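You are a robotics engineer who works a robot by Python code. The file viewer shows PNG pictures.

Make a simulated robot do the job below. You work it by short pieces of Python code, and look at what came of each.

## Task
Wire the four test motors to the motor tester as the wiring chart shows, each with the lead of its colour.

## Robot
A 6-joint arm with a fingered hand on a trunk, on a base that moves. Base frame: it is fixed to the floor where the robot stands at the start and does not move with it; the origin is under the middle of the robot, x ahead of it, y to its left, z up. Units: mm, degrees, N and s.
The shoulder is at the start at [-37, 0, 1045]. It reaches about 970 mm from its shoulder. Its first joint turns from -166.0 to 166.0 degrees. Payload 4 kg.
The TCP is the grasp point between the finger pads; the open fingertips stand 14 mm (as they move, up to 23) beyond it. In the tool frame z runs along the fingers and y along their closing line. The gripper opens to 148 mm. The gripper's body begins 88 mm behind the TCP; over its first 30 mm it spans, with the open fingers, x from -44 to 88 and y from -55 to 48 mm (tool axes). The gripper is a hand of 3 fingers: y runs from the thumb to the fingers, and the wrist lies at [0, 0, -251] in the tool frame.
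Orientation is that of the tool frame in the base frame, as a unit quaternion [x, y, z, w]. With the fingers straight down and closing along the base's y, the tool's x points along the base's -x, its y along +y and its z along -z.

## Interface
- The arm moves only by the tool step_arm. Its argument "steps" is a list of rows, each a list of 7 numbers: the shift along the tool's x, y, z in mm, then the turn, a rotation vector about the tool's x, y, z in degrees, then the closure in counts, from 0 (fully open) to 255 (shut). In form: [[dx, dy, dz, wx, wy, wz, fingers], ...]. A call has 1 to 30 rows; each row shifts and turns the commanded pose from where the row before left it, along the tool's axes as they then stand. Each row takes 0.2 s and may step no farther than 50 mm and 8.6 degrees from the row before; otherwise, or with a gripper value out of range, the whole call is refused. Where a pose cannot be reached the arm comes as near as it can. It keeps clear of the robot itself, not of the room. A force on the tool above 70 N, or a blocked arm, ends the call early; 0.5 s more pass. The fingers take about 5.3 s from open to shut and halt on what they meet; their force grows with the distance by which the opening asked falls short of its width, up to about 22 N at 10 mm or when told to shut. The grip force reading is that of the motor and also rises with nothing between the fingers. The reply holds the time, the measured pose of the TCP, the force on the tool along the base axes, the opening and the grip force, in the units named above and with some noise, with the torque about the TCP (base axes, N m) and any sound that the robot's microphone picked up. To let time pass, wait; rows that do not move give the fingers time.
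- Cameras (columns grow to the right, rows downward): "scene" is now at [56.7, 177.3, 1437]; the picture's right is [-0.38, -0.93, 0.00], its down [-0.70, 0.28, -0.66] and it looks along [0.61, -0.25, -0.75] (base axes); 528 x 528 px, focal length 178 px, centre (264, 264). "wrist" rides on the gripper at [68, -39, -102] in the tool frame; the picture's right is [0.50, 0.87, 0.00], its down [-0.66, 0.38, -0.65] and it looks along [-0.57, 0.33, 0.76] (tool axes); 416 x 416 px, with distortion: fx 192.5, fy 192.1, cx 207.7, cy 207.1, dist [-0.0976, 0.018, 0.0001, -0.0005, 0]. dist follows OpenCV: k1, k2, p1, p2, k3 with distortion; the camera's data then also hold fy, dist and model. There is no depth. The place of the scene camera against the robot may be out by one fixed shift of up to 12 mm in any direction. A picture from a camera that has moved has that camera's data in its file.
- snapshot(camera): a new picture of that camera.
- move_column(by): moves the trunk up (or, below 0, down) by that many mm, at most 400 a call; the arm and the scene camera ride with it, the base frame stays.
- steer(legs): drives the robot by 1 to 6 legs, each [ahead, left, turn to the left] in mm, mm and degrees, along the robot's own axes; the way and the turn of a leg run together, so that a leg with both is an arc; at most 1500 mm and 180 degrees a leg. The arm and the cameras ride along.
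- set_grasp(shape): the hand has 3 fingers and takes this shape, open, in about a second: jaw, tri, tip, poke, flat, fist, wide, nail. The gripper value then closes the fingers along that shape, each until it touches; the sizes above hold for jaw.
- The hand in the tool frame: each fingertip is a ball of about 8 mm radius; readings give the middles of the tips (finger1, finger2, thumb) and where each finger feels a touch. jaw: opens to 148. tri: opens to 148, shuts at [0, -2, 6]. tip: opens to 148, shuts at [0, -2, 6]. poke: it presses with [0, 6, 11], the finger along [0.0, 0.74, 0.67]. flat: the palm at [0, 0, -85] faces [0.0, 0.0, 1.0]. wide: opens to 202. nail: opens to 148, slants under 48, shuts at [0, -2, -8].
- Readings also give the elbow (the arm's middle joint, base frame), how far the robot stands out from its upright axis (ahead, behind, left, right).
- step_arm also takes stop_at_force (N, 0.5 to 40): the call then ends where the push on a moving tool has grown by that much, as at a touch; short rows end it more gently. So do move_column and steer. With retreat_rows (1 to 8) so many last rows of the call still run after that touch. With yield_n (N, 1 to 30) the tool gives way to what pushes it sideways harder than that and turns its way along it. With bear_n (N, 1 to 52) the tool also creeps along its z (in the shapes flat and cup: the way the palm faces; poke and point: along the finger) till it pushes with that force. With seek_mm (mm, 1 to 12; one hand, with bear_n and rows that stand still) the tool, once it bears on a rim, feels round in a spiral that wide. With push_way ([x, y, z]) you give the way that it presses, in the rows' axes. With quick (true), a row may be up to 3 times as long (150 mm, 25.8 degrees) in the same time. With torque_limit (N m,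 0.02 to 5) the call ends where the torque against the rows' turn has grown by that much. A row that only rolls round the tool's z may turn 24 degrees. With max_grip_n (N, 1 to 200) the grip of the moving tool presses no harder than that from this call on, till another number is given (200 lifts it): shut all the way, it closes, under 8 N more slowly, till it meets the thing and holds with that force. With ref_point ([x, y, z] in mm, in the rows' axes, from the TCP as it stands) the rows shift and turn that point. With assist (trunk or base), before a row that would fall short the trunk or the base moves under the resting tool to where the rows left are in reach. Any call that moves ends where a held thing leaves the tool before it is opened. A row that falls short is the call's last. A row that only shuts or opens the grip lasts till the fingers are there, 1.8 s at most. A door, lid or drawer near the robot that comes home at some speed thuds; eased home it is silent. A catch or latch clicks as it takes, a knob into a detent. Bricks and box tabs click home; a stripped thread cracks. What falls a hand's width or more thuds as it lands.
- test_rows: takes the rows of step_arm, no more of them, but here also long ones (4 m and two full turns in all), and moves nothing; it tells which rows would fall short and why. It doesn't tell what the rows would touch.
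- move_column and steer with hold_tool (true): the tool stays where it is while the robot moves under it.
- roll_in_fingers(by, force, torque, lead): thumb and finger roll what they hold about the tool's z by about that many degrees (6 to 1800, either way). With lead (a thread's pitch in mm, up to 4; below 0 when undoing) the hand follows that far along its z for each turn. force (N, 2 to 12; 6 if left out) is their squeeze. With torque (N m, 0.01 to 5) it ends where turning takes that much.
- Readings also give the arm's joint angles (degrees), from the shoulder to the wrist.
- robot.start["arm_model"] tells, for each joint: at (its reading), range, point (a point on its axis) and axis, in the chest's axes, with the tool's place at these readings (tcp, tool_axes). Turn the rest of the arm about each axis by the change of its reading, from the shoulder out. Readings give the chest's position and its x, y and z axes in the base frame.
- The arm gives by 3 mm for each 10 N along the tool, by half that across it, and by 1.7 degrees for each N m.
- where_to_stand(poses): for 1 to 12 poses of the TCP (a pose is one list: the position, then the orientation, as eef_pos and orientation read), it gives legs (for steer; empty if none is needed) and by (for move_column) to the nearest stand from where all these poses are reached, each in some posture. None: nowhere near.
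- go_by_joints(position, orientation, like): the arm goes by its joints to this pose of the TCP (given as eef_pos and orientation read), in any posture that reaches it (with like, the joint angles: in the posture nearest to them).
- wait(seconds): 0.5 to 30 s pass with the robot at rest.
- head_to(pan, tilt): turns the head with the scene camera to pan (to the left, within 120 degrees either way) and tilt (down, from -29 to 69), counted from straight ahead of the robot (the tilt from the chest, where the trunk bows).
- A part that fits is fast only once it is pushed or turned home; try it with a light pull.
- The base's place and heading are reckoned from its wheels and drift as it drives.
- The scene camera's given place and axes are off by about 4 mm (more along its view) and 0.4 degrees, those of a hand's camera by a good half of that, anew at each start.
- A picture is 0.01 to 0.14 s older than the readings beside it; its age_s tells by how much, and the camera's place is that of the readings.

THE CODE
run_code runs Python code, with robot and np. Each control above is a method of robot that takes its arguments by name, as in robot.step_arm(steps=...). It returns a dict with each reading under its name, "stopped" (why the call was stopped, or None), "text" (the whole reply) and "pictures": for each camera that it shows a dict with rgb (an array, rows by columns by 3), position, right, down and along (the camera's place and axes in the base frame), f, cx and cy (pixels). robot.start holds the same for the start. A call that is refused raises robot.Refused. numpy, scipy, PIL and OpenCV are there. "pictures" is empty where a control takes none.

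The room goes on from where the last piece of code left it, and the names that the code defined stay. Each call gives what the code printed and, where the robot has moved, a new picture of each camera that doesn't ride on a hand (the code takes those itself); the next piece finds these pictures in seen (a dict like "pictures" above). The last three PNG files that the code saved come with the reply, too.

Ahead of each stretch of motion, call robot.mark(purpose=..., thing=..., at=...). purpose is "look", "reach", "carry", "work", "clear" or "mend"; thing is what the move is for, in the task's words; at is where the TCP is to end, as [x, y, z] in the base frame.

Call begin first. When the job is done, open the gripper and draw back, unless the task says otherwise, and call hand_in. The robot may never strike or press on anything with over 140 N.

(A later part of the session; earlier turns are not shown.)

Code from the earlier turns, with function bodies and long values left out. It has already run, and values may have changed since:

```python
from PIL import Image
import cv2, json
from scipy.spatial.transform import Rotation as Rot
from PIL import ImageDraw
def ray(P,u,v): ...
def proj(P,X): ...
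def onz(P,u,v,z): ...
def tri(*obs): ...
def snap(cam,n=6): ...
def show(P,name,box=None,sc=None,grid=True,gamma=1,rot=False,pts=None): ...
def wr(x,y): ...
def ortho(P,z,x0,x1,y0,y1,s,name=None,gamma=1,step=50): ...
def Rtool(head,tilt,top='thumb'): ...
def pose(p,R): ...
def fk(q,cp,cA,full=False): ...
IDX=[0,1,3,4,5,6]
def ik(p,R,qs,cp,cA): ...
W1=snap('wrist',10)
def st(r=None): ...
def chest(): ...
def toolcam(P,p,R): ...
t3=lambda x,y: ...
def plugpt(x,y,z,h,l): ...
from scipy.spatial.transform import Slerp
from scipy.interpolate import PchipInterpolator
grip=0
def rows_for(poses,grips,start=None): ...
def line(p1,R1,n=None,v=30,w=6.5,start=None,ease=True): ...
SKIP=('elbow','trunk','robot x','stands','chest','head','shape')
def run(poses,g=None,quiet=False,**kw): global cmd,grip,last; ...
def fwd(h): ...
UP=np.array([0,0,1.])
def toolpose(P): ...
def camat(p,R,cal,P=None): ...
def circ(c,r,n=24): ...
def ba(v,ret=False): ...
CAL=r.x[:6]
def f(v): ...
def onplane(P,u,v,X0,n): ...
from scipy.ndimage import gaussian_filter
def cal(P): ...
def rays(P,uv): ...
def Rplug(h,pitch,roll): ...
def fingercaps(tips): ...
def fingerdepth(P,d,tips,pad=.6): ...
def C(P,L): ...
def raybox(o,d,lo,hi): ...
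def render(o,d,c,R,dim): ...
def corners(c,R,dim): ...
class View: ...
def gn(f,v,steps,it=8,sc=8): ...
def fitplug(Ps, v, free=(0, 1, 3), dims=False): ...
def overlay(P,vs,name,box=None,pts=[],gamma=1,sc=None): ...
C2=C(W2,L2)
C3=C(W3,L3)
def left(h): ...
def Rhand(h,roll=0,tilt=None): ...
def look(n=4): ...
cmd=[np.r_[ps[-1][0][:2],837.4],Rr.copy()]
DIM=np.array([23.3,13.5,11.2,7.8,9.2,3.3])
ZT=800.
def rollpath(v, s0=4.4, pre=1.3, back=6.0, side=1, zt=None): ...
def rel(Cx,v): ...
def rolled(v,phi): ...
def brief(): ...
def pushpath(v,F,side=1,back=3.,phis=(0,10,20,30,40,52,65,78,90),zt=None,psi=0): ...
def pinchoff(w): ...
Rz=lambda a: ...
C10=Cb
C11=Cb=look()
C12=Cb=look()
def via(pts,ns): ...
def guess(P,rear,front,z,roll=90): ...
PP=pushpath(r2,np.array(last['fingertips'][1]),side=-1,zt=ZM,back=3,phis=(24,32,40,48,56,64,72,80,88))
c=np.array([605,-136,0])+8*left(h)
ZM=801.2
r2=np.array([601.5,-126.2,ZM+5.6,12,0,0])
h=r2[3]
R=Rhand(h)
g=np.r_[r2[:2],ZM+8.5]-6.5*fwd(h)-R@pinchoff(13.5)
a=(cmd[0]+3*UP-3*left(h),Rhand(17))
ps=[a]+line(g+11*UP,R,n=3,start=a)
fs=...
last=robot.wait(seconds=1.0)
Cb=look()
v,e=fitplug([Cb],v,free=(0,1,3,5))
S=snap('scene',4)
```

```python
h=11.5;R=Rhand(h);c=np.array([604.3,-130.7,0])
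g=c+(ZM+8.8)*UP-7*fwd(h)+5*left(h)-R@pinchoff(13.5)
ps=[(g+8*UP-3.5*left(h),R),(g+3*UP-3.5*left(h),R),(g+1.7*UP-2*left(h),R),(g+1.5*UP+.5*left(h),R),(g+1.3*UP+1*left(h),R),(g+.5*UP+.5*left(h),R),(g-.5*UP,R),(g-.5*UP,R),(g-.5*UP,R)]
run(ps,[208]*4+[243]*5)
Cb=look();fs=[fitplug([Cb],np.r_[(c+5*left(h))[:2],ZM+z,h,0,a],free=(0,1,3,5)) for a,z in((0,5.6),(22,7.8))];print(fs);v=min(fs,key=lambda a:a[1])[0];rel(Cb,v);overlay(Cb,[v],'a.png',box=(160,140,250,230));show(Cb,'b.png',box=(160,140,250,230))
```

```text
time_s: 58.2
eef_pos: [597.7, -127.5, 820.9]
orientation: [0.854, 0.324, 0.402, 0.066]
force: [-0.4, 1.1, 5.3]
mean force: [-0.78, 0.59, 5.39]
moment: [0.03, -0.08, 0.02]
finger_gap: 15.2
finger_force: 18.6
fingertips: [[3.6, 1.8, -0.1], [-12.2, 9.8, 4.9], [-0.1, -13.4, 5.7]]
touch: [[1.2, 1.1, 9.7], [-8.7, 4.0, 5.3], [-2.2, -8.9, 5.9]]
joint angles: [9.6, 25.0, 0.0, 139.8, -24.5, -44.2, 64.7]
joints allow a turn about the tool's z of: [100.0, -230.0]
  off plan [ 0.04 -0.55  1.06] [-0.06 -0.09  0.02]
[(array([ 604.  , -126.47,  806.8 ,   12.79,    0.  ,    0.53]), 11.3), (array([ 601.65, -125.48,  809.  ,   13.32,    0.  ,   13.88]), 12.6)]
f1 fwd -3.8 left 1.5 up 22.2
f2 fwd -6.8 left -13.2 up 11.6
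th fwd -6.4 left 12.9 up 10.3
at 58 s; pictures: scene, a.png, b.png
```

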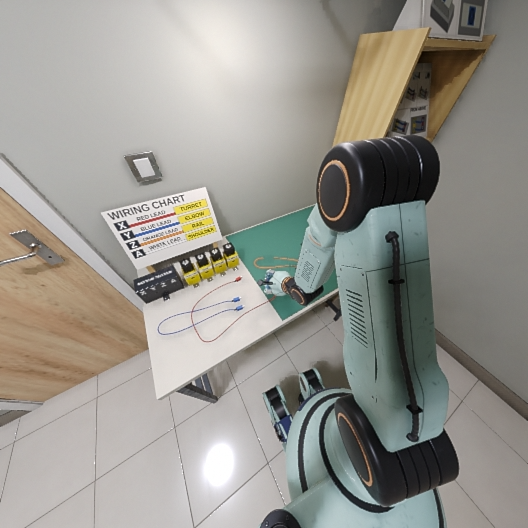

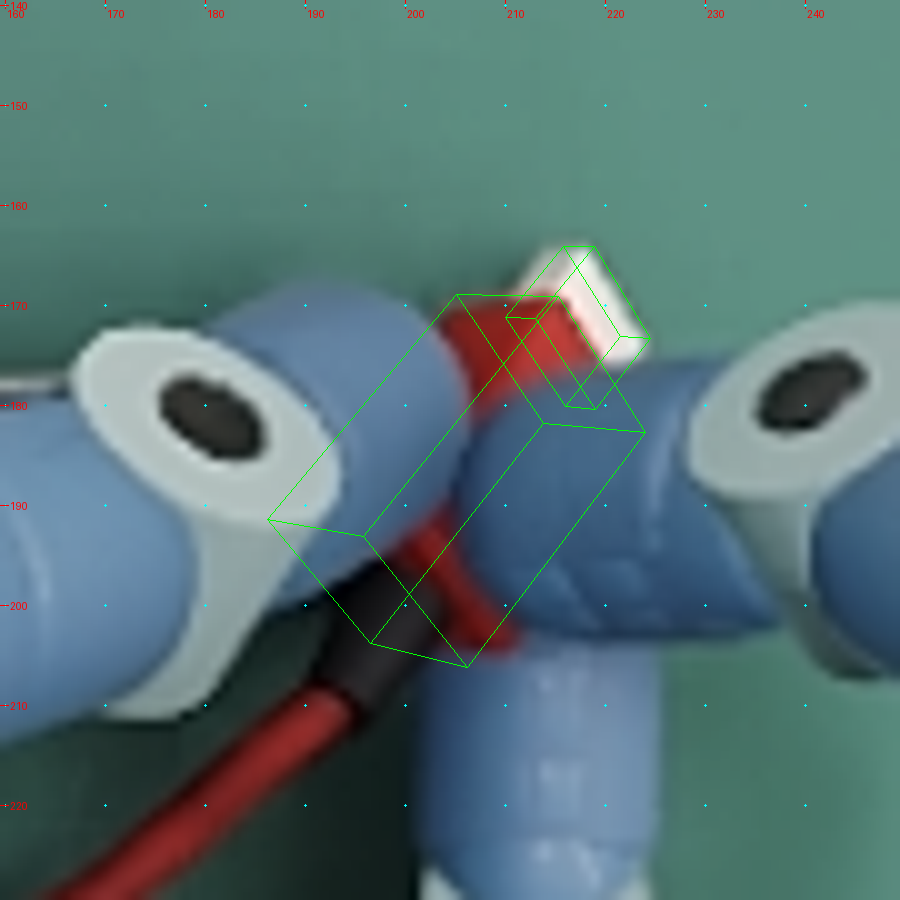

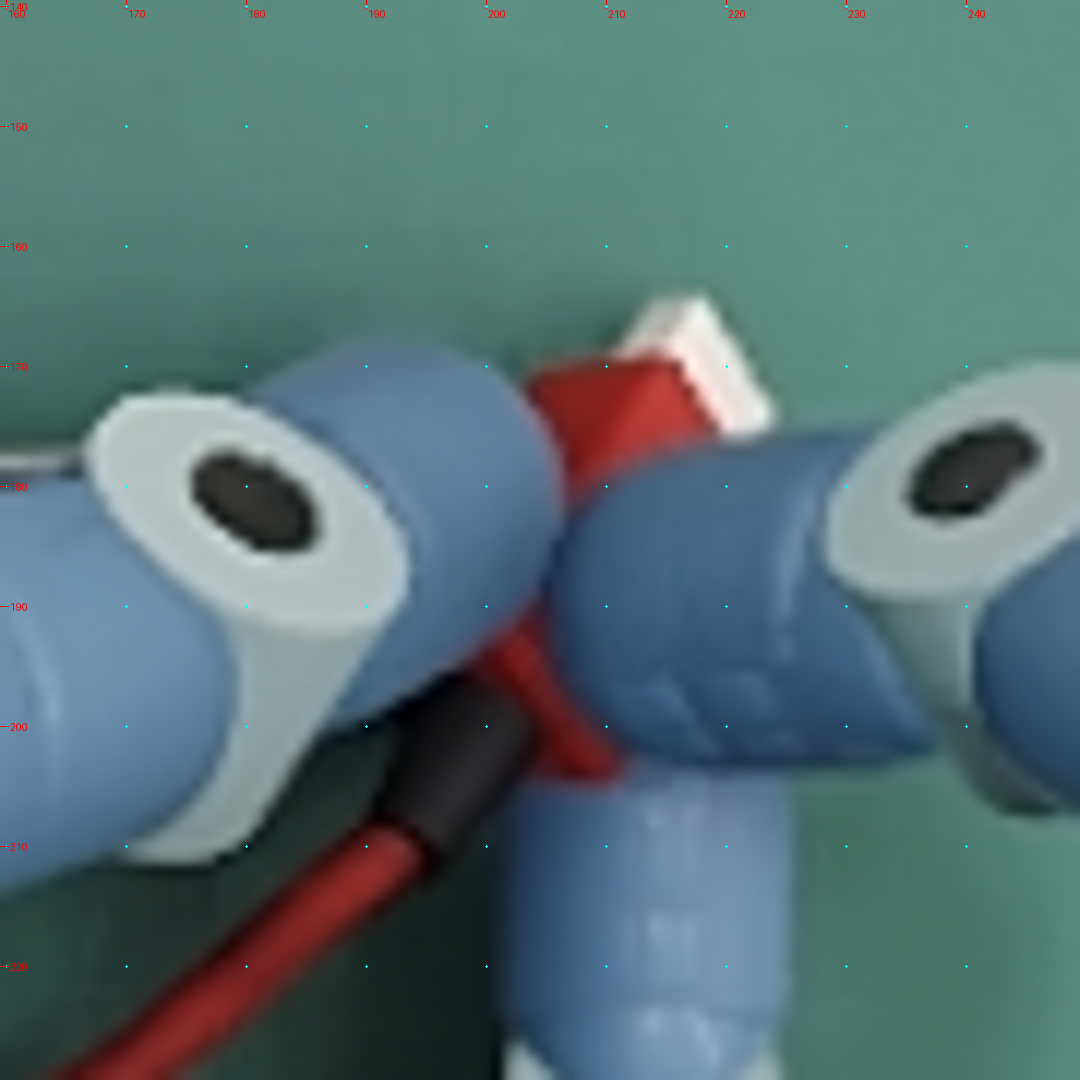

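```python
C1=cal(W1);C1['raw']=W1
a=onz(C1,237.8,217.7,ZT);b=onz(C1,189.5,203.5,ZT);print(a,b,np.degrees(np.arctan2(b[0]-a[0],a[1]-b[1])))
a2=onz(C1,181.7,200.8,ZT);b2=onz(C1,96,175.5,ZT);print(a2,b2,np.degrees(np.arctan2(b2[0]-a2[0],a2[1]-b2[1])))
for uv in((235.3,233.3),(222,229.7),(208.8,226.3),(195.6,222.7),(232,224),(221,221),(208,218.5),(195,214.5),(170.4,207.8),(146,200.7),(121,193.4),(241.5,240),(188,226)):print(uv,onplane(C1,*uv,(a+b)/2,fwd(8)))
robot.mark(purpose='carry',thing='red lead, first plug to tester socket X',at=[640,325,855])
run(line(cmd[0]+30*UP+3*left(h),R,n=4),243)
def inhand(Cx,v0,free=(0,1,2,3,4,5)):
    Q=camat(np.zeros(3),Rhand(0),CAL,Cx);Q['raw']=camat(np.zeros(3),Rhand(0),np.zeros(6),Cx)
    v,e=fitplug([Q],v0,free=free);return Q,v,e
p,Rr=toolpose(Cb['raw']);vh0=np.r_[Rhand(0)@Rr.T@(v[:3]-p),v[3]-h,0,0];print(vh0)
Cb=look();Q,vh,e=inhand(Cb,vh0,free=(0,1,3,4,5));print(vh,e);overlay(Q,[vh],'a.png',box=(170,150,240,220))
print(inhand(Cb,vh0,free=(0,2,3,4,5))[1:],inhand(Cb,vh0)[1:]);show(Cb,'b.png',box=(160,140,250,230))
```

```text
[690.14 356.09 800.  ] [711.8  211.77 800.  ] 8.535442531967643
[713.78 189.51 800.  ] [746.71 -30.44 800.  ] 8.513257518091114
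(235.3, 233.3) [692.96 340.94 864.23]
(222, 229.7) [698.29 302.97 864.5 ]
(208.8, 226.3) [703.37 266.82 865.43]
(195.6, 222.7) [708.26 232.06 865.7 ]
(232, 224) [693.85 334.62 832.58]
(221, 221) [698.45 301.89 833.32]
(208, 218.5) [703.67 264.68 838.13]
(195, 214.5) [708.69 229.01 837.25]
(170.4, 207.8) [717.72 164.75 838.87]
(146, 200.7) [726.25 104.04 838.94]
(121, 193.4) [734.66  44.24 839.05]
(241.5, 240) [690.75 356.66 881.99]
(188, 226) [710.8  214.01 883.45]
time_s: 59.4
eef_pos: [597.6, -123.7, 850.0]
orientation: [0.854, 0.325, 0.4, 0.066]
force: [0.1, -0.2, 0.3]
moment: [0.03, 0.03, 0.02]
finger_gap: 15.2
finger_force: 13.1
fingertips: [[3.4, 1.8, 1.2], [-13.1, 7.9, 5.1], [0.1, -13.8, 5.2]]
touch: [[1.3, -2.6, 7.5], [-9.8, 3.4, 5.2], [-3.8, -8.5, 4.9]]
joint angles: [9.1, 19.2, 0.0, 140.7, -26.3, -39.6, 67.6]
joints allow a turn about the tool's z of: [100.0, -240.0]
  off plan [0.54 0.31 0.16] [-0.18  0.12  0.1 ]
[  6.37  -1.21 -12.33   1.29   0.     0.  ]
[  6.51  -1.89 -12.33  -0.79 -13.16  -2.1 ] 8.8
(array([  5.66,  -1.21, -11.19,  -0.36, -12.92,  -0.94]), 9.0) (array([  8.33,  -3.76, -15.45,   0.66, -11.36,   0.39]), 8.4)
at 59 s; pictures: scene, a.png, b.png
```

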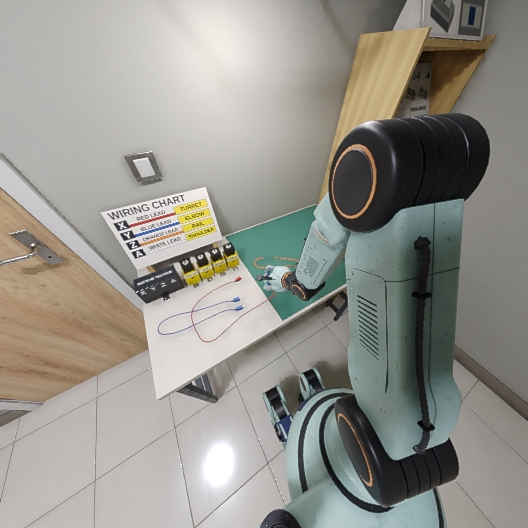

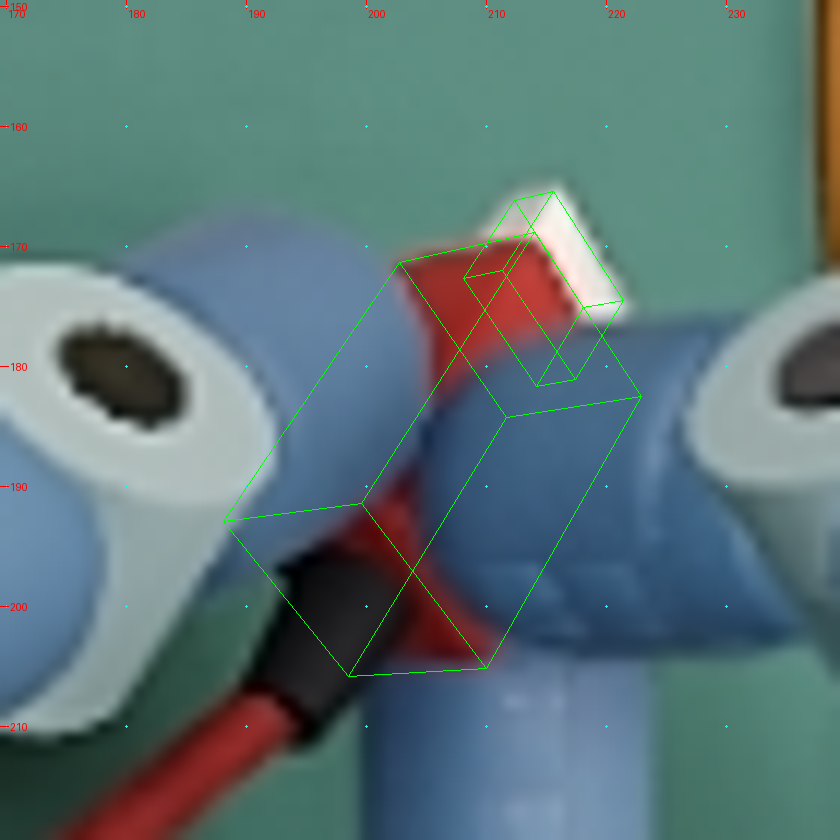

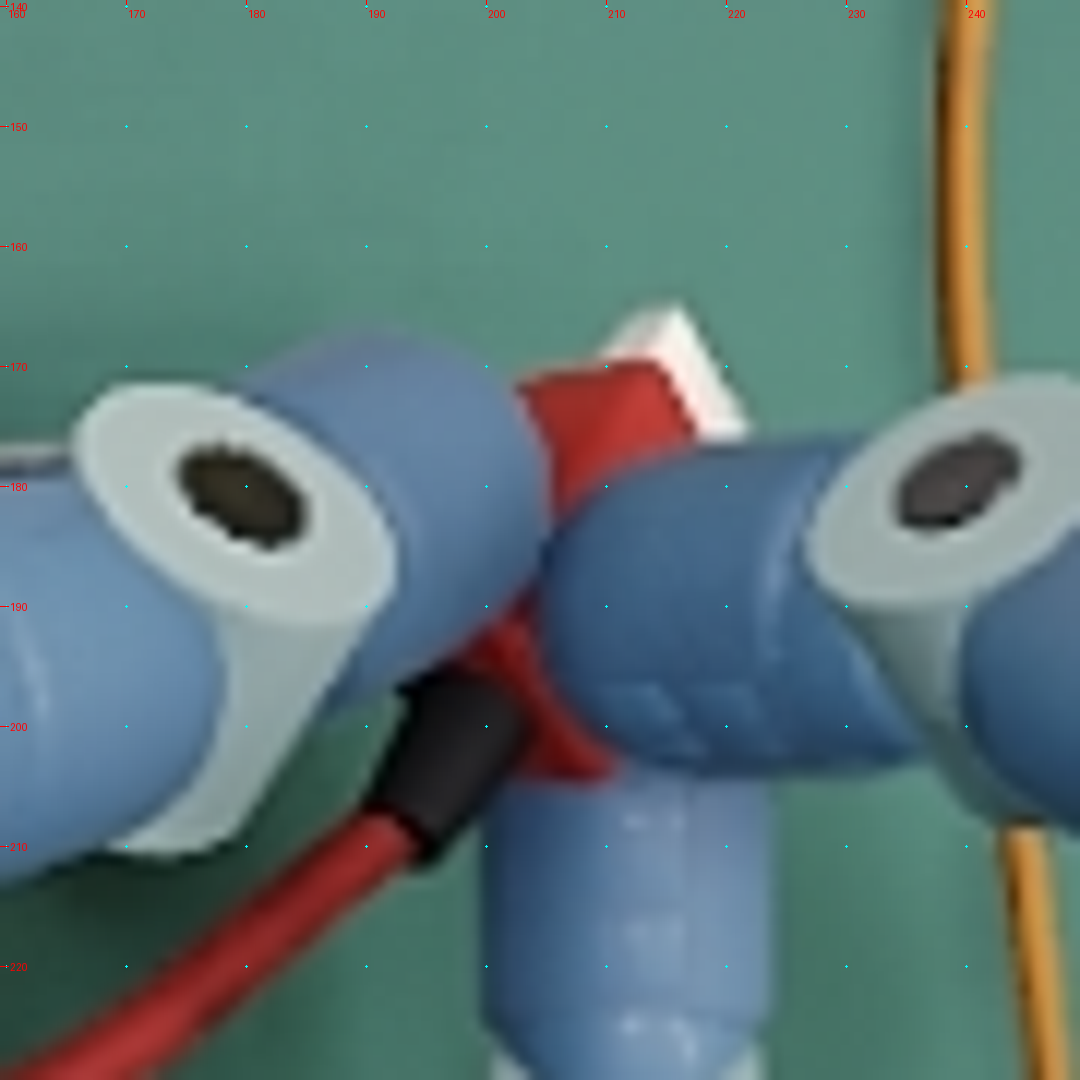

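```python
LOOKS=[]
def look(n=4):
    c=C(snap('wrist',n),last);c['L']=last;c['cmd']=[cmd[0].copy(),cmd[1].copy()];LOOKS.append(c);return c
HF=8.5;NF=fwd(HF);LF=left(HF);TIPX=DIM[0]/2+DIM[3]
def handfor(tip,vh,hf=None,pitch=0,roll=0):
    Rp=Rplug(*vh[3:6]);RH=Rplug(HF if hf is None else hf,pitch,roll)@Rp.T
    return tip-RH@(vh[:3]+Rp@[TIPX,0,0]),RH@Rhand(0)
from scipy.interpolate import CubicSpline
def spline(way,v=34,w=6.0,start=None):
    way=[tuple(start or cmd)]+list(way)
    d=[max(np.linalg.norm(b[0]-a[0])/v,np.degrees(Rot.from_matrix(a[1].T@b[1]).magnitude())/w,.8) for a,b in zip(way,way[1:])]
    s=np.r_[0,np.cumsum(d)];n=int(np.ceil(s[-1]*1.12))+1;t=np.arange(1,n+1)/n
    vel=np.minimum(1,np.minimum(np.arange(n)+1,n-np.arange(n))/2.5);t=np.cumsum(vel)/vel.sum()*s[-1];t=np.minimum(t,s[-1])
    P=PchipInterpolator(s,np.array([a[0] for a in way]))(t);Rs=Slerp(s,Rot.from_matrix([a[1] for a in way]))(t).as_matrix()
    return list(zip(P,Rs))
def check(ps,step=3):
    q=np.array(last['joint angles']);out=[]
    for i,(p,R) in enumerate(ps):
        q,e=ik(p,R,q,*chest());out.append(np.r_[q[IDX],e])
    out=np.array(out);print('n',len(ps),'min',out.min(0).round(0),'max',out.max(0).round(0),'maxstep',np.abs(np.diff(out,axis=0)).max(0).round(0) if len(ps)>1 else'');return out[:,-1].max()<.5
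vh=np.array([6.5,-1.8,-12.8,-.3,-12,-1])
SX=np.array([693.2,336.5,839.3])
pe,Re=handfor(SX-20*NF,vh)
ps=spline([(np.array([592,-40,905.]),Rhand(6)),(np.array([592,150,915.]),Rhand(6,0,50)),(pe-35*NF-25*LF+22*UP,Rhand(8.5,0,58)),(pe,Re)])
if check(ps):
    run(ps,243)
    Cb=look();Q,v,e=inhand(Cb,vh,free=(0,1,3,4,5));print(v,e);overlay(Q,[v],'a.png',box=(170,150,240,220));show(Cb,'b.png',sc=3,gamma=.7,pts=[proj(Cb,SX)])
```

```text
n 18 min [-52.   9.  99. -23. -47.  24.   0.] max [  7.  44. 142.  63. -29.  68.   0.] maxstep [ 6.  4.  5. 13.  4.  7.  0.]
time_s: 63.5
eef_pos: [641.7, 332.1, 851.7]
orientation: [0.817, 0.286, 0.494, 0.083]
force: [-0.4, 0.2, -0.1]
moment: [0.04, 0.02, -0.02]
finger_gap: 15.3
finger_force: 18.5
fingertips: [[2.7, 1.1, 0.7], [-12.9, 7.3, 5.2], [0.1, -13.8, 5.2]]
touch: [[1.6, -2.3, 6.7], [-9.5, 2.6, 6.1], [-2.8, -9.5, 4.8]]
joint angles: [-51.2, 43.6, 0.0, 99.7, 60.4, -46.6, 25.8]
joints allow a turn about the tool's z of: [140.0, -190.0]
  off plan [-3.32  1.21  1.2 ] [ 0.09 -0.09  0.38]
[  6.4   -2.   -12.8   -0.25 -13.09   0.69] 14.2
at 63 s; pictures: scene, a.png, b.png
```

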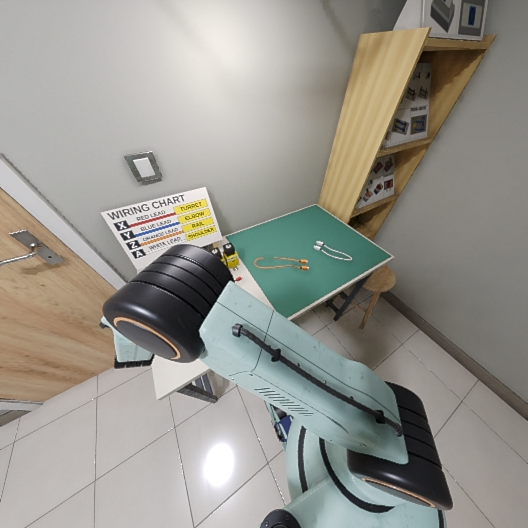

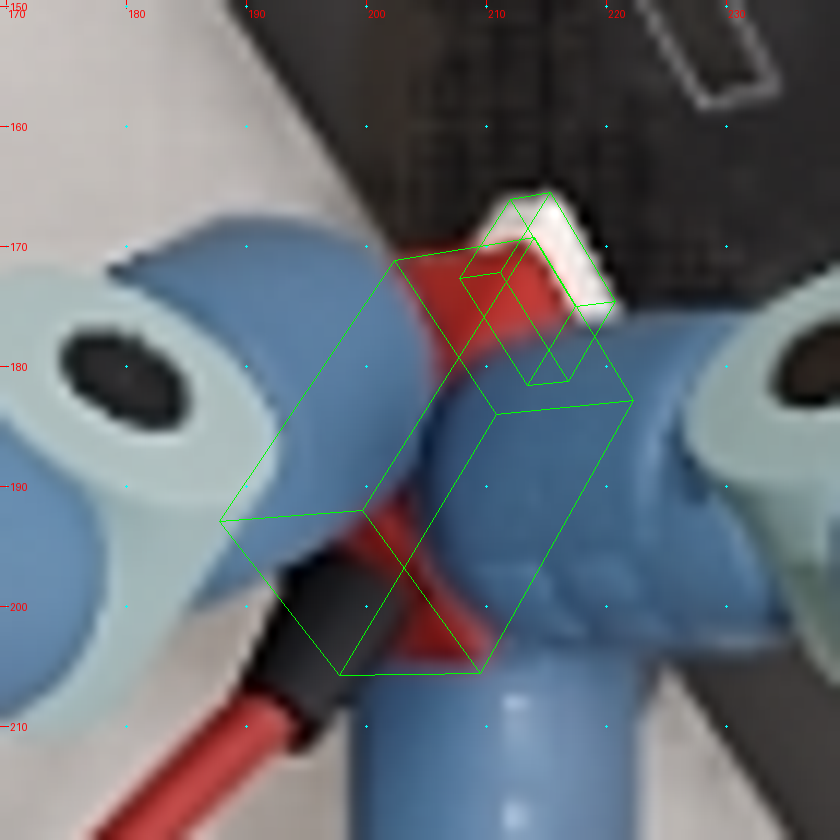

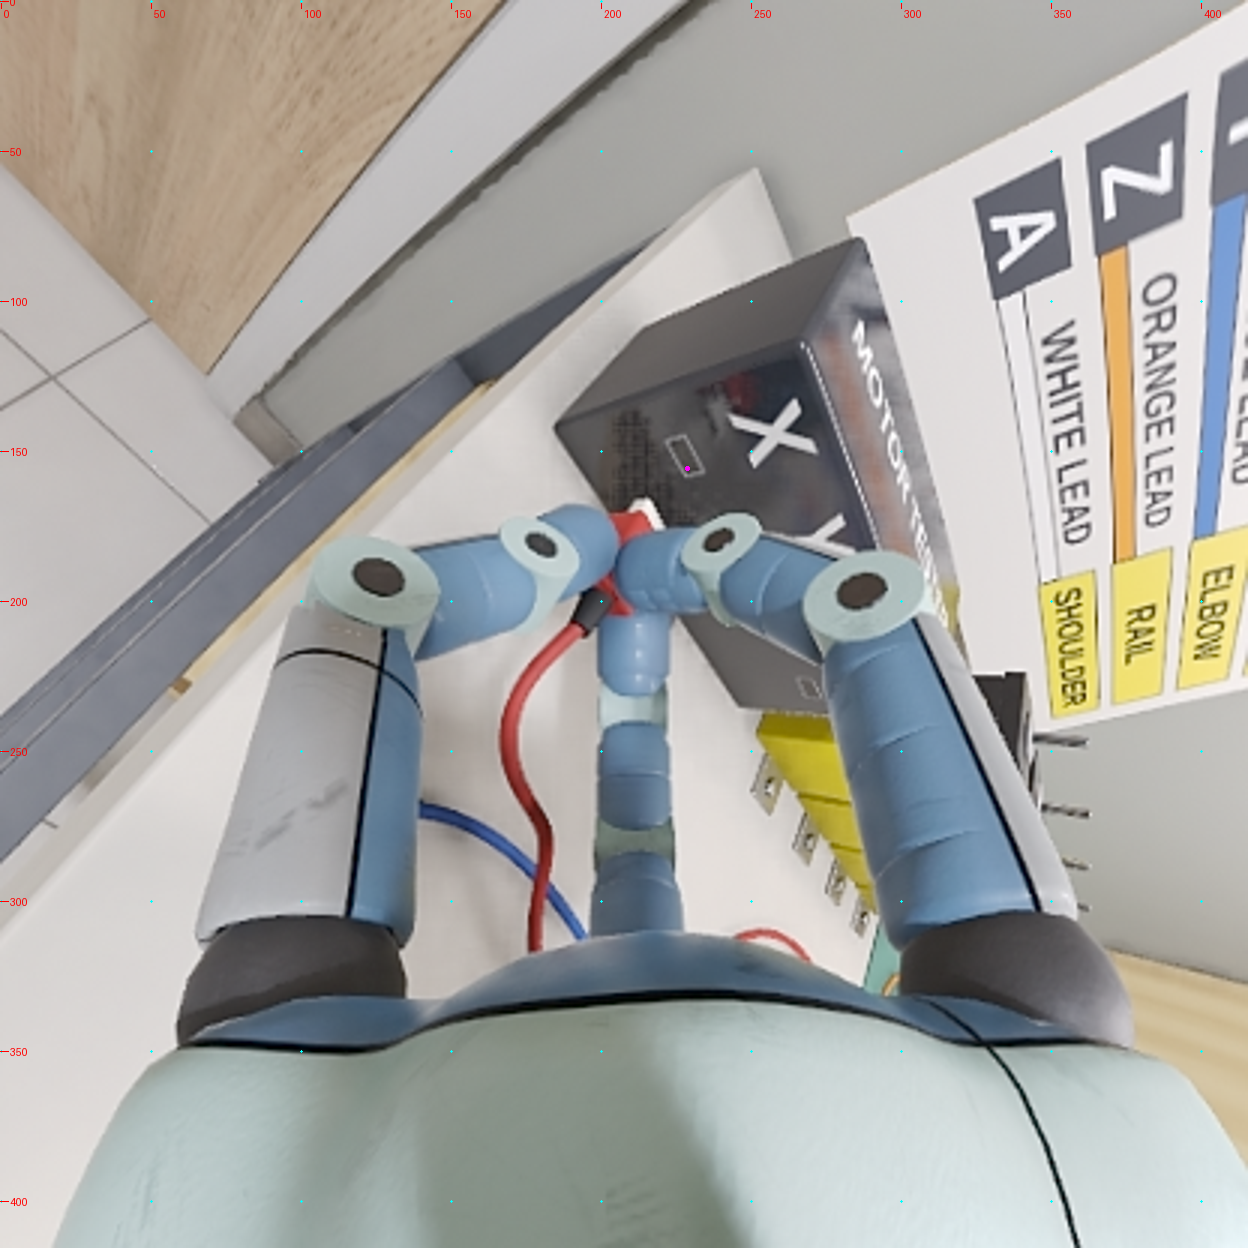

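```python
from scipy.ndimage import map_coordinates
def facemap(P,S,w=22,hh=14,s=10):
    a=np.arange(-w*s,w*s+1)/s;b=np.arange(-hh*s,hh*s+1)/s
    X=S-a[None,:,None]*LF-b[:,None,None]*UP;uv=proj(P,X).astype(np.float32)
    return cv2.remap(P['rgb'].astype(np.float32),uv[...,0],uv[...,1],cv2.INTER_CUBIC)
def findslot(P,S,dark=False,name=None,rng=6):
    s=10;im=facemap(P,S);g=im.mean(-1) if not dark else im[...,:2].mean(-1)-im[...,2]
    W2_,H2_=(6.0,3.0);yy,xx=np.mgrid[-55:56,-85:86]/s
    if dark: T=-gaussian_filter(((abs(xx)<6.3)&(abs(yy)<3.3)).astype(np.float32),6)
    else: T=gaussian_filter((np.abs(np.maximum(abs(xx)-W2_,abs(yy)-H2_))<.35).astype(np.float32),4)
    r=cv2.matchTemplate(g.astype(np.float32),T.astype(np.float32),cv2.TM_CCOEFF_NORMED);cy,cx=np.array(r.shape)//2
    r=r[cy-rng*s:cy+rng*s+1,cx-rng*s:cx+rng*s+1];i,j=np.unravel_index(r.argmax(),r.shape);a,b=j/s-rng,i/s-rng
    if name:
        I=Image.fromarray((255*(np.clip(im,0,255)/255)**.7).astype(np.uint8));d=ImageDraw.Draw(I);x,y=220+a*s,140+b*s;d.rectangle((x-60,y-30,x+60,y+30),outline=(0,255,0));I.resize((882,562)).save(name)
    return S-a*LF-b*UP,round(float(r.max()),2)
Sx,sc=findslot(Cb,SX,name='a.png');print(Sx,sc);uv=proj(Cb,Sx)
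for z in(838,839,840):print(onz(Cb,*uv,z),(onz(Cb,*uv,z)-SX)@NF)
show(Cb,'b.png',box=(175,125,255,185),gamma=.7)
for uv in((185,142.3),(200,167.5),(245.5,235)):print('edge',(onz(Cb,*uv,ZT)-SX)@NF)
SM={'TURRET':np.array([742.5,-16,839.5]),'ELBOW':np.array([733.5,44.5,839.5]),'RAIL':np.array([724.5,104.5,839.5]),'SHOULDER':np.array([715.7,164.8,839.5])}
for n in('TURRET','ELBOW'):
    obs=[]
    for Cx in(C2,C3,C10,C11,C12):
        uv=proj(Cx,SM[n])
        if uv.min()<5 or uv.max()>410:continue
        X,sc=findslot(Cx,SM[n],True);print(n,X,sc)
        if sc>.7:obs.append((Cx,*proj(Cx,X)))
    X,e=tri(*obs);print(X,e,(X-SX)@NF)
def tipof(Cx,vh):
    p,R=toolpose(Cx['raw']);RH=R@Rhand(0).T;Rp=RH@Rplug(*vh[3:6]);e=Rot.from_matrix(Rp).as_euler('ZYX',degrees=True)*[1,-1,1]
    return p+RH@vh[:3]+Rp[:,0]*TIPX,e
t,e=tipof(Cb,v);print(t,e,toolpose(Cb['raw'])[0]-cmd[0])
```

```text
[692.61 340.46 840.5 ] 0.86
[696.09 339.2  838.  ] 3.253581841356818
[694.7 339.7 839. ] 1.9521491048044068
[693.3 340.2 840. ] 0.6507163682521079
edge 3.1597642322878072
edge 0.7978211621172213
edge 0.4519269555481495
TURRET [742.87 -18.47 836.3 ] 0.93
TURRET [743.02 -19.46 835.6 ] 0.9
TURRET [742.46 -15.7  840.2 ] 0.98
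TURRET [742.16 -13.73 840.2 ] 0.82
TURRET [742.53 -16.2  839.2 ] 0.98
[740.45 -14.62 840.36] [0.8, 0.7, 0.2, 1.2, 1.0] -5.168828764478539
ELBOW [733.71  43.12 837.4 ] 0.95
ELBOW [733.65  43.51 837.1 ] 0.94
ELBOW [733.22  46.38 840.3 ] 0.98
ELBOW [733.54  44.2  839.3 ] 0.98
[732.06  44.97 840.22] [0.6, 0.6, 1.4, 0.9] -4.657639419179446
[670.34 335.88 839.51] [ 8.73 -1.08  1.61] [-3.    2.46  0.6 ]
at 63 s; pictures: a.png, b.png
```

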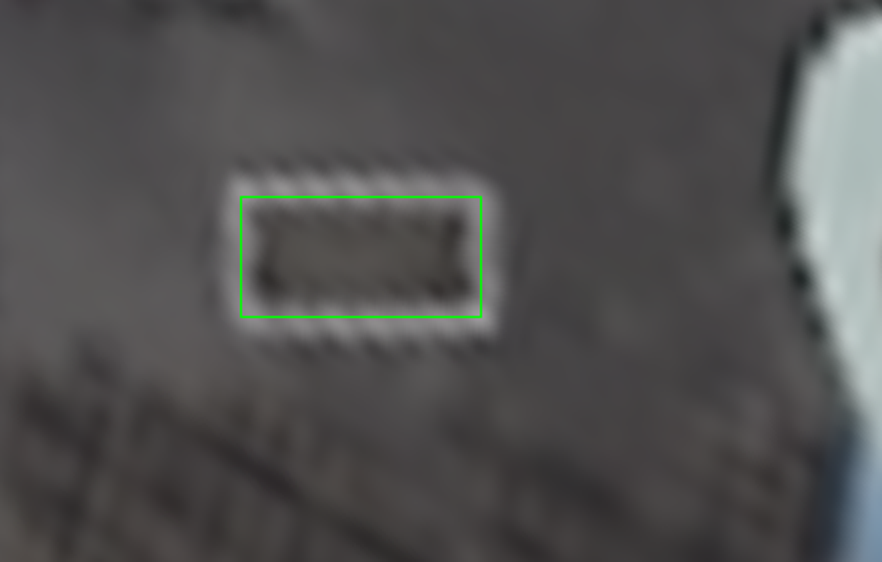

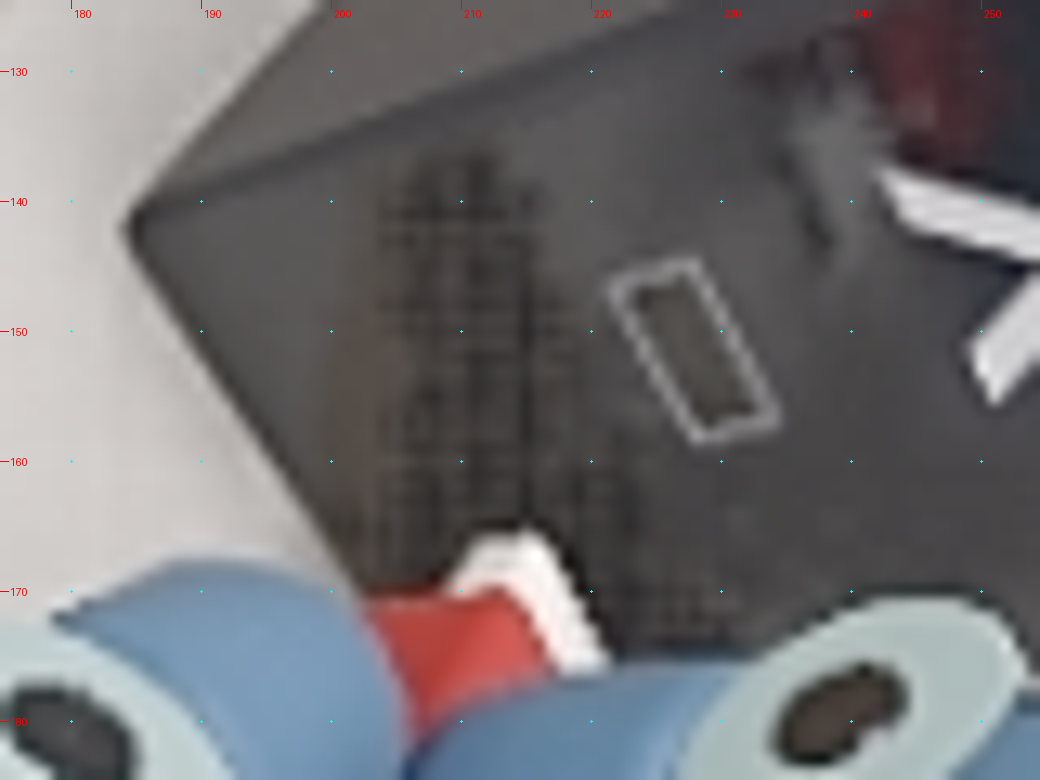

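```python
SM={'TURRET':np.array([740.8,-14.8,840.2]),'ELBOW':np.array([732,44.9,840.2]),'RAIL':np.array([723.1,104.5,840.2]),'SHOULDER':np.array([714.2,164.3,840.2])}
SX=np.array([693.3,340.2,840.]);vh=np.array([6.4,-1.9,-12.8,-.3,-12.5,0])
def gapto(Cx,S,vh,dark,name=None):
    X,sc=findslot(Cx,S,dark,name,rng=5);t,e=tipof(Cx,vh);d=X-t
    print('slot',X,sc,'| slot-tip fwd %.1f left %.1f up %.1f'%(d@NF,d@LF,d[2]),'plug angles',e,'off cmd',toolpose(Cx['raw'])[0]-Cx['cmd'][0]);return d
t,e=tipof(Cb,vh)
robot.mark(purpose='work',thing='red lead, plug into tester socket X',at=(cmd[0]+SX-t+8*NF).tolist())
run(line(cmd[0]+SX-t-6*NF,cmd[1],n=4),243,quiet=True);h=HF;brief()
Cb=look();Q,v,e=inhand(Cb,vh,free=(0,1,3,4,5));print(v,e)
d=gapto(Cb,SX,vh,False,'a.png');show(Cb,'b.png',box=(185,140,245,200),gamma=.7)
```

```text
F fwd 0.7 left -0.0 up 0.0 [[2.7, 1.1, 0.7], [-12.9, 7.3, 5.2], [0.1, -13.8, 5.2]] [[0.8, -3.2, 7.3], [-10.1, 3.3, 5.2], [-3.2, -10.0, 5.1]] None []
[  6.53  -1.88 -12.8   -1.23 -14.73  -0.97] 13.8
slot [693.39 339.61 844.7 ] 0.36 | slot-tip fwd 4.1 left 1.3 up 4.8 plug angles [ 8.86 -0.5   0.94] off cmd [-0.88  0.76  0.49]
at 65 s; pictures: scene, a.png, b.png
```

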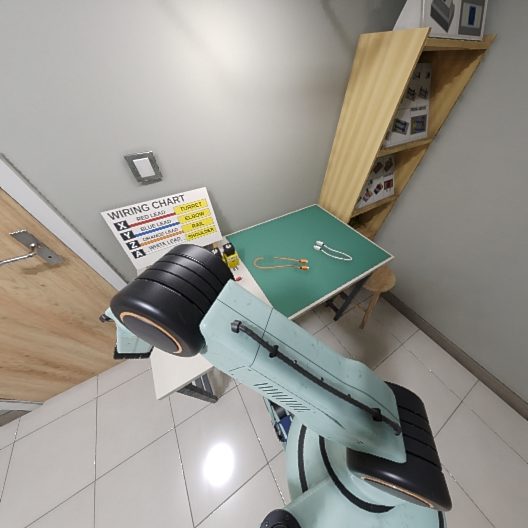

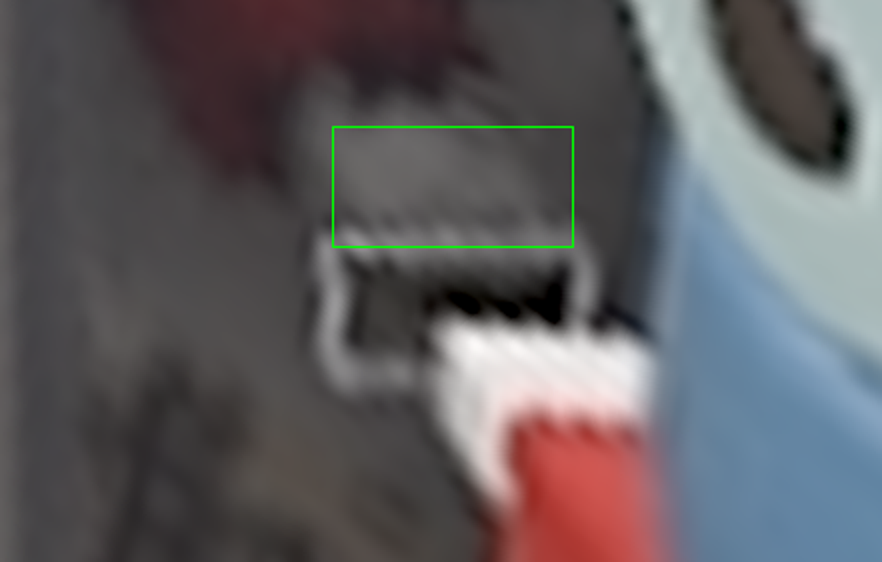

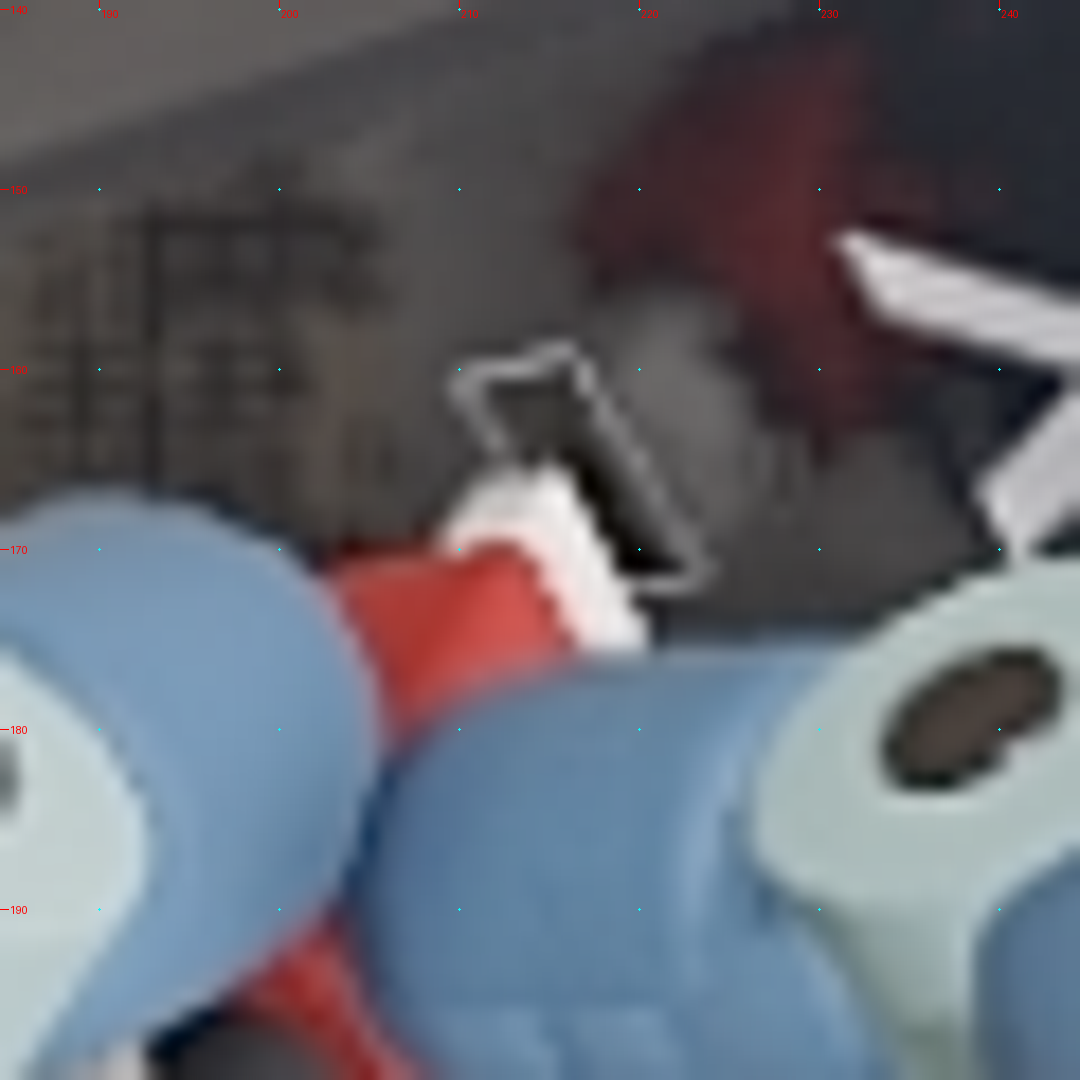

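```python
def run(poses,g=None,quiet=False,**kw):
    global last,cmd,grip
    if g is None:g=grip
    gs=[g]*len(poses) if np.isscalar(g) else list(g)
    off=st()[0]-cmd[0];c0=cmd
    last=robot.step_arm(steps=rows_for(poses,gs),**kw);grip=gs[-1];p,R=st()
    import re
    m=re.search(r'stopped in row (\d+)',last['text'])
    if m and 'lies on the row' in last['text']:
        i=int(m.group(1))-1;a=poses[i-1] if i else c0;b=poses[i];d=b[0]-a[0];t=np.clip((p-a[0])@d/max(d@d,1e-9),0,1);cmd=[a[0]+t*d,b[1].copy()];grip=gs[i]
    elif last['stopped'] or 'bear_n' in kw or 'yield_n' in kw: cmd=[p,R if 'yield_n' in kw else poses[-1][1].copy()]
    else: cmd=[poses[-1][0].copy(),poses[-1][1].copy()]
    if not quiet:
        print('\n'.join(l for l in last['text'].split('\n') if not l.startswith(SKIP)))
        print('  off plan',p-poses[-1][0],Rot.from_matrix(R@poses[-1][1].T).as_rotvec(degrees=True))
    return last
def findslot(P,S,dark=False,name=None,rng=6,vh=None):
    s=10;im=facemap(P,S);g=im.mean(-1) if not dark else im[...,:2].mean(-1)-im[...,2]
    M=np.ones(g.shape,np.float32)
    if vh is not None:
        a=np.arange(-220,221)/s;b=np.arange(-140,141)/s;d=S-a[None,:,None]*LF-b[:,None,None]*UP-P['position'];d/=np.linalg.norm(d,axis=-1,keepdims=True)
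        p,R=toolpose(P['raw']);RH=R@Rhand(0).T;lab,_=render(P['position'],d,p+RH@vh[:3],RH@Rplug(*vh[3:6]),DIM)
        M=1-cv2.dilate(((lab>0)|(fingerdepth(P,d,P['tips'],0)<1e8)).astype(np.float32),cv2.getStructuringElement(cv2.MORPH_ELLIPSE,(27,27)))
    yy,xx=np.mgrid[-55:56,-85:86]/s
    if dark: T=-gaussian_filter(((abs(xx)<6.6)&(abs(yy)<3.7)).astype(np.float32),6)
    else: T=gaussian_filter((np.abs(np.maximum(abs(xx)-6.2,abs(yy)-3.3))<.35).astype(np.float32),4)
    cc=lambda A,B:cv2.matchTemplate(A.astype(np.float32),B.astype(np.float32),cv2.TM_CCORR);O=np.ones_like(T);g=g-(g*M).sum()/M.sum()
    n=cc(M,O)+1e-3;sg=cc(g*M,O);sT=cc(M,T);r=(cc(g*M,T)-sg*sT/n)/np.sqrt(np.maximum((cc(g*g*M,O)-sg**2/n)*(cc(M,T*T)-sT**2/n),1e-6))*np.minimum(1,n/6000)
    cy,cx=np.array(r.shape)//2;r=r[cy-rng*s:cy+rng*s+1,cx-rng*s:cx+rng*s+1];i,j=np.unravel_index(r.argmax(),r.shape);a,b=j/s-rng,i/s-rng
    if name:
        I=Image.fromarray((255*(np.clip(im,0,255)/255)**.7).astype(np.uint8));d=ImageDraw.Draw(I);x,y=220+a*s,140+b*s;d.rectangle((x-62,y-33,x+62,y+33),outline=(0,255,0));I.resize((882,562)).save(name)
    return S-a*LF-b*UP,round(float(r.max()),2)
def gapto(Cx,S,vh,dark,name=None):
    X,sc=findslot(Cx,S,dark,name,rng=5,vh=vh);t,e=tipof(Cx,vh);d=X-t;r=X-Cx['position'];r=r/(r@NF);z=d-r*(d@NF)
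    print('slot',X,sc,'| slot-tip fwd %.1f left %.1f up %.1f | if touching: left %.1f up %.1f |'%(d@NF,d@LF,d[2],z@LF,z[2]),'angles',e,'off cmd',toolpose(Cx['raw'])[0]-Cx['cmd'][0]);return d
def brief(): 
    F=np.array(last.get('mean force') or last['force']);print('t %.1f F fwd %.1f left %.1f up %.1f grip %.1f'%(last['time_s'],F@fwd(h),F@left(h),F[2],last['finger_force']),last['fingertips'],last.get('touch'))
    for l in last['text'].split('\n'):
        if l.split(':')[0] not in robot.start and not l.startswith(('touch','mean force','joints allow')):print('   >>',l)
d=gapto(Cb,SX,vh,False)
p0=cmd[0]+1.0*LF-1.1*UP+1*NF;R=cmd[1]
run([(p0+k*NF,R) for k in(0,1.5,3,4.5,6,7.5)],243,quiet=True,stop_at_force=3);brief()
Cb=look();Q,v,e=inhand(Cb,vh,free=(0,1,3,4,5));print(v,e)
d=gapto(Cb,SX,vh,False,'a.png');show(Cb,'b.png',box=(185,140,245,200),gamma=.7)
```

```text
slot [693.42 339.41 838.6 ] 0.82 | slot-tip fwd 4.1 left 1.1 up -1.3 | if touching: left 3.7 up 2.5 | angles [ 8.86 -0.5   0.94] off cmd [-0.88  0.76  0.49]
t 66.2 F fwd -0.5 left 0.3 up 0.6 grip 17.6 [[4.4, 1.2, 0.6], [-12.9, 8.5, 4.4], [-0.2, -13.7, 5.0]] [[1.4, -3.0, 6.2], [-10.5, 4.4, 4.9], [-2.5, -8.8, 4.9]]
   >> stopped in row 5: the force on the tool changed by as much as was asked; the commanded pose now lies on the row's line, as far along as the tool got
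[  6.75  -2.23 -12.8   -1.23 -13.62  -1.  ] 12.5
slot [693.26 340.5  838.6 ] 0.63 | slot-tip fwd 1.0 left 0.2 up 0.5 | if touching: left 0.9 up 1.4 | angles [ 8.82 -0.36  1.09] off cmd [-3.33  1.37 -0.22]
at 66 s; pictures: scene, a.png, b.png
```

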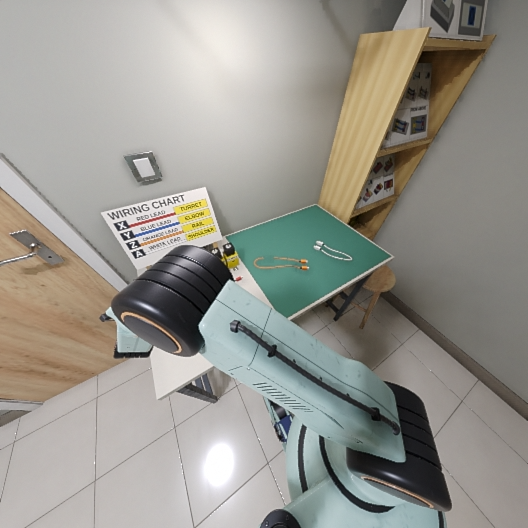

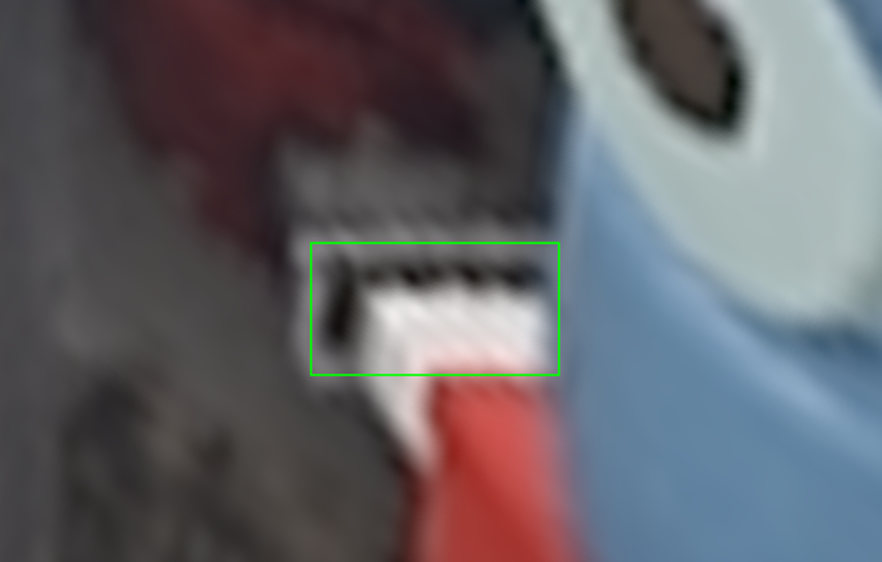

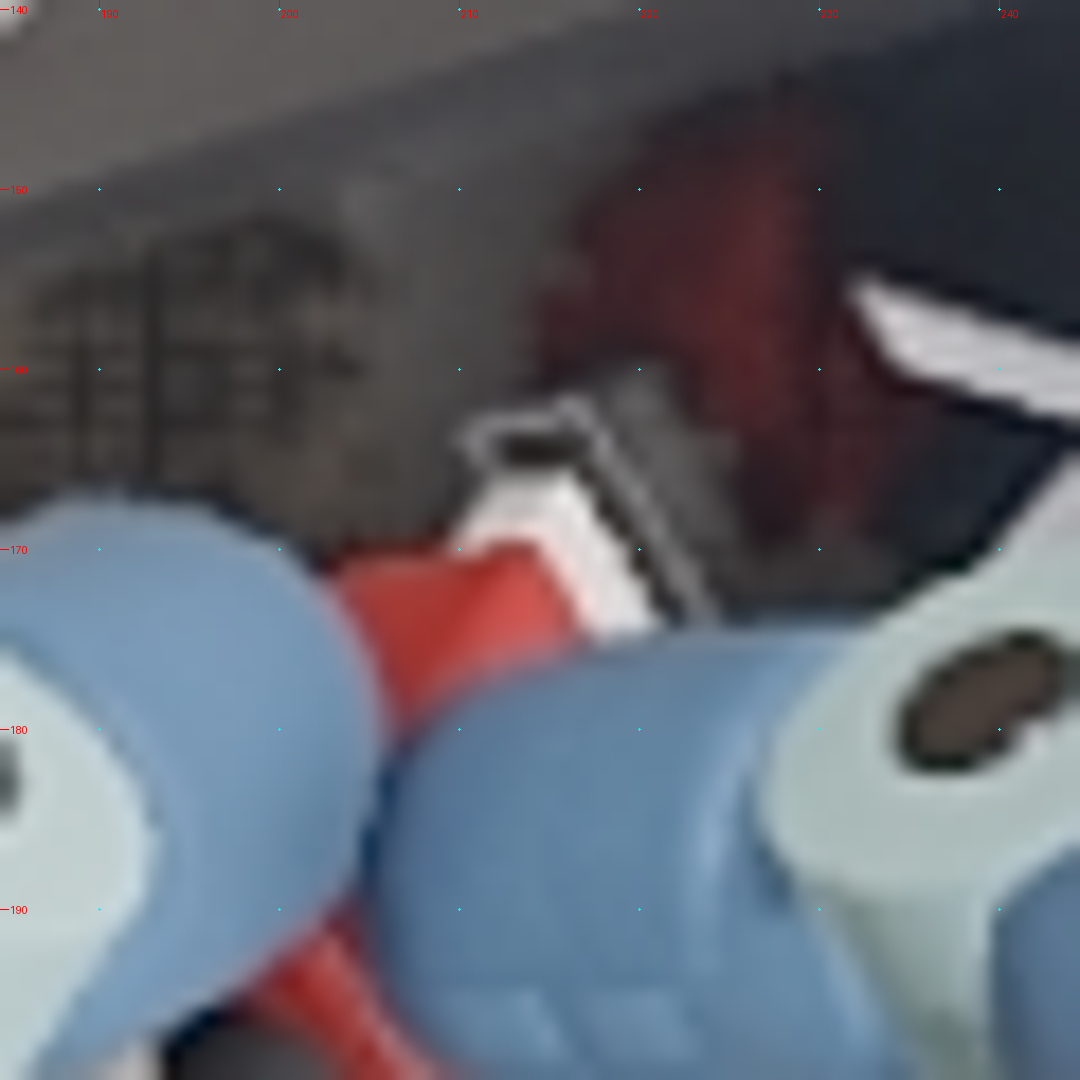

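```python
p0=cmd[0]+.9*LF+1.3*UP
run([(p0+k*NF,R) for k in(-.3,1,2.5,4,5.5,7,8.5,10,11.5)],243,quiet=True,stop_at_force=6);brief()
Cb=look();Q,v,e=inhand(Cb,vh,free=(0,1,3,4,5));print(v,e)
d=gapto(Cb,SX,vh,False,'a.png');show(Cb,'b.png',box=(175,140,255,220),gamma=.7)
```

```text
t 67.8 F fwd -0.6 left 1.6 up 0.4 grip 18.1 [[4.1, 0.5, 2.5], [-12.9, 8.5, 4.4], [-0.2, -13.7, 5.0]] [[2.0, -2.9, 8.2], [-9.8, 3.4, 5.0], [-3.1, -8.5, 4.4]]
   >> stopped in row 6: the force on the tool changed by as much as was asked; the commanded pose now lies on the row's line, as far along as the tool got
[  6.7   -1.96 -12.8   -0.39 -12.69   2.65] 11.2
slot [693.7  337.53 838.2 ] 96.01 | slot-tip fwd -0.6 left -4.0 up -1.5 | if touching: left -4.4 up -2.0 | angles [ 8.44 -0.45  1.03] off cmd [-7.32  1.34  0.04]
at 68 s; pictures: scene, a.png, b.png
```

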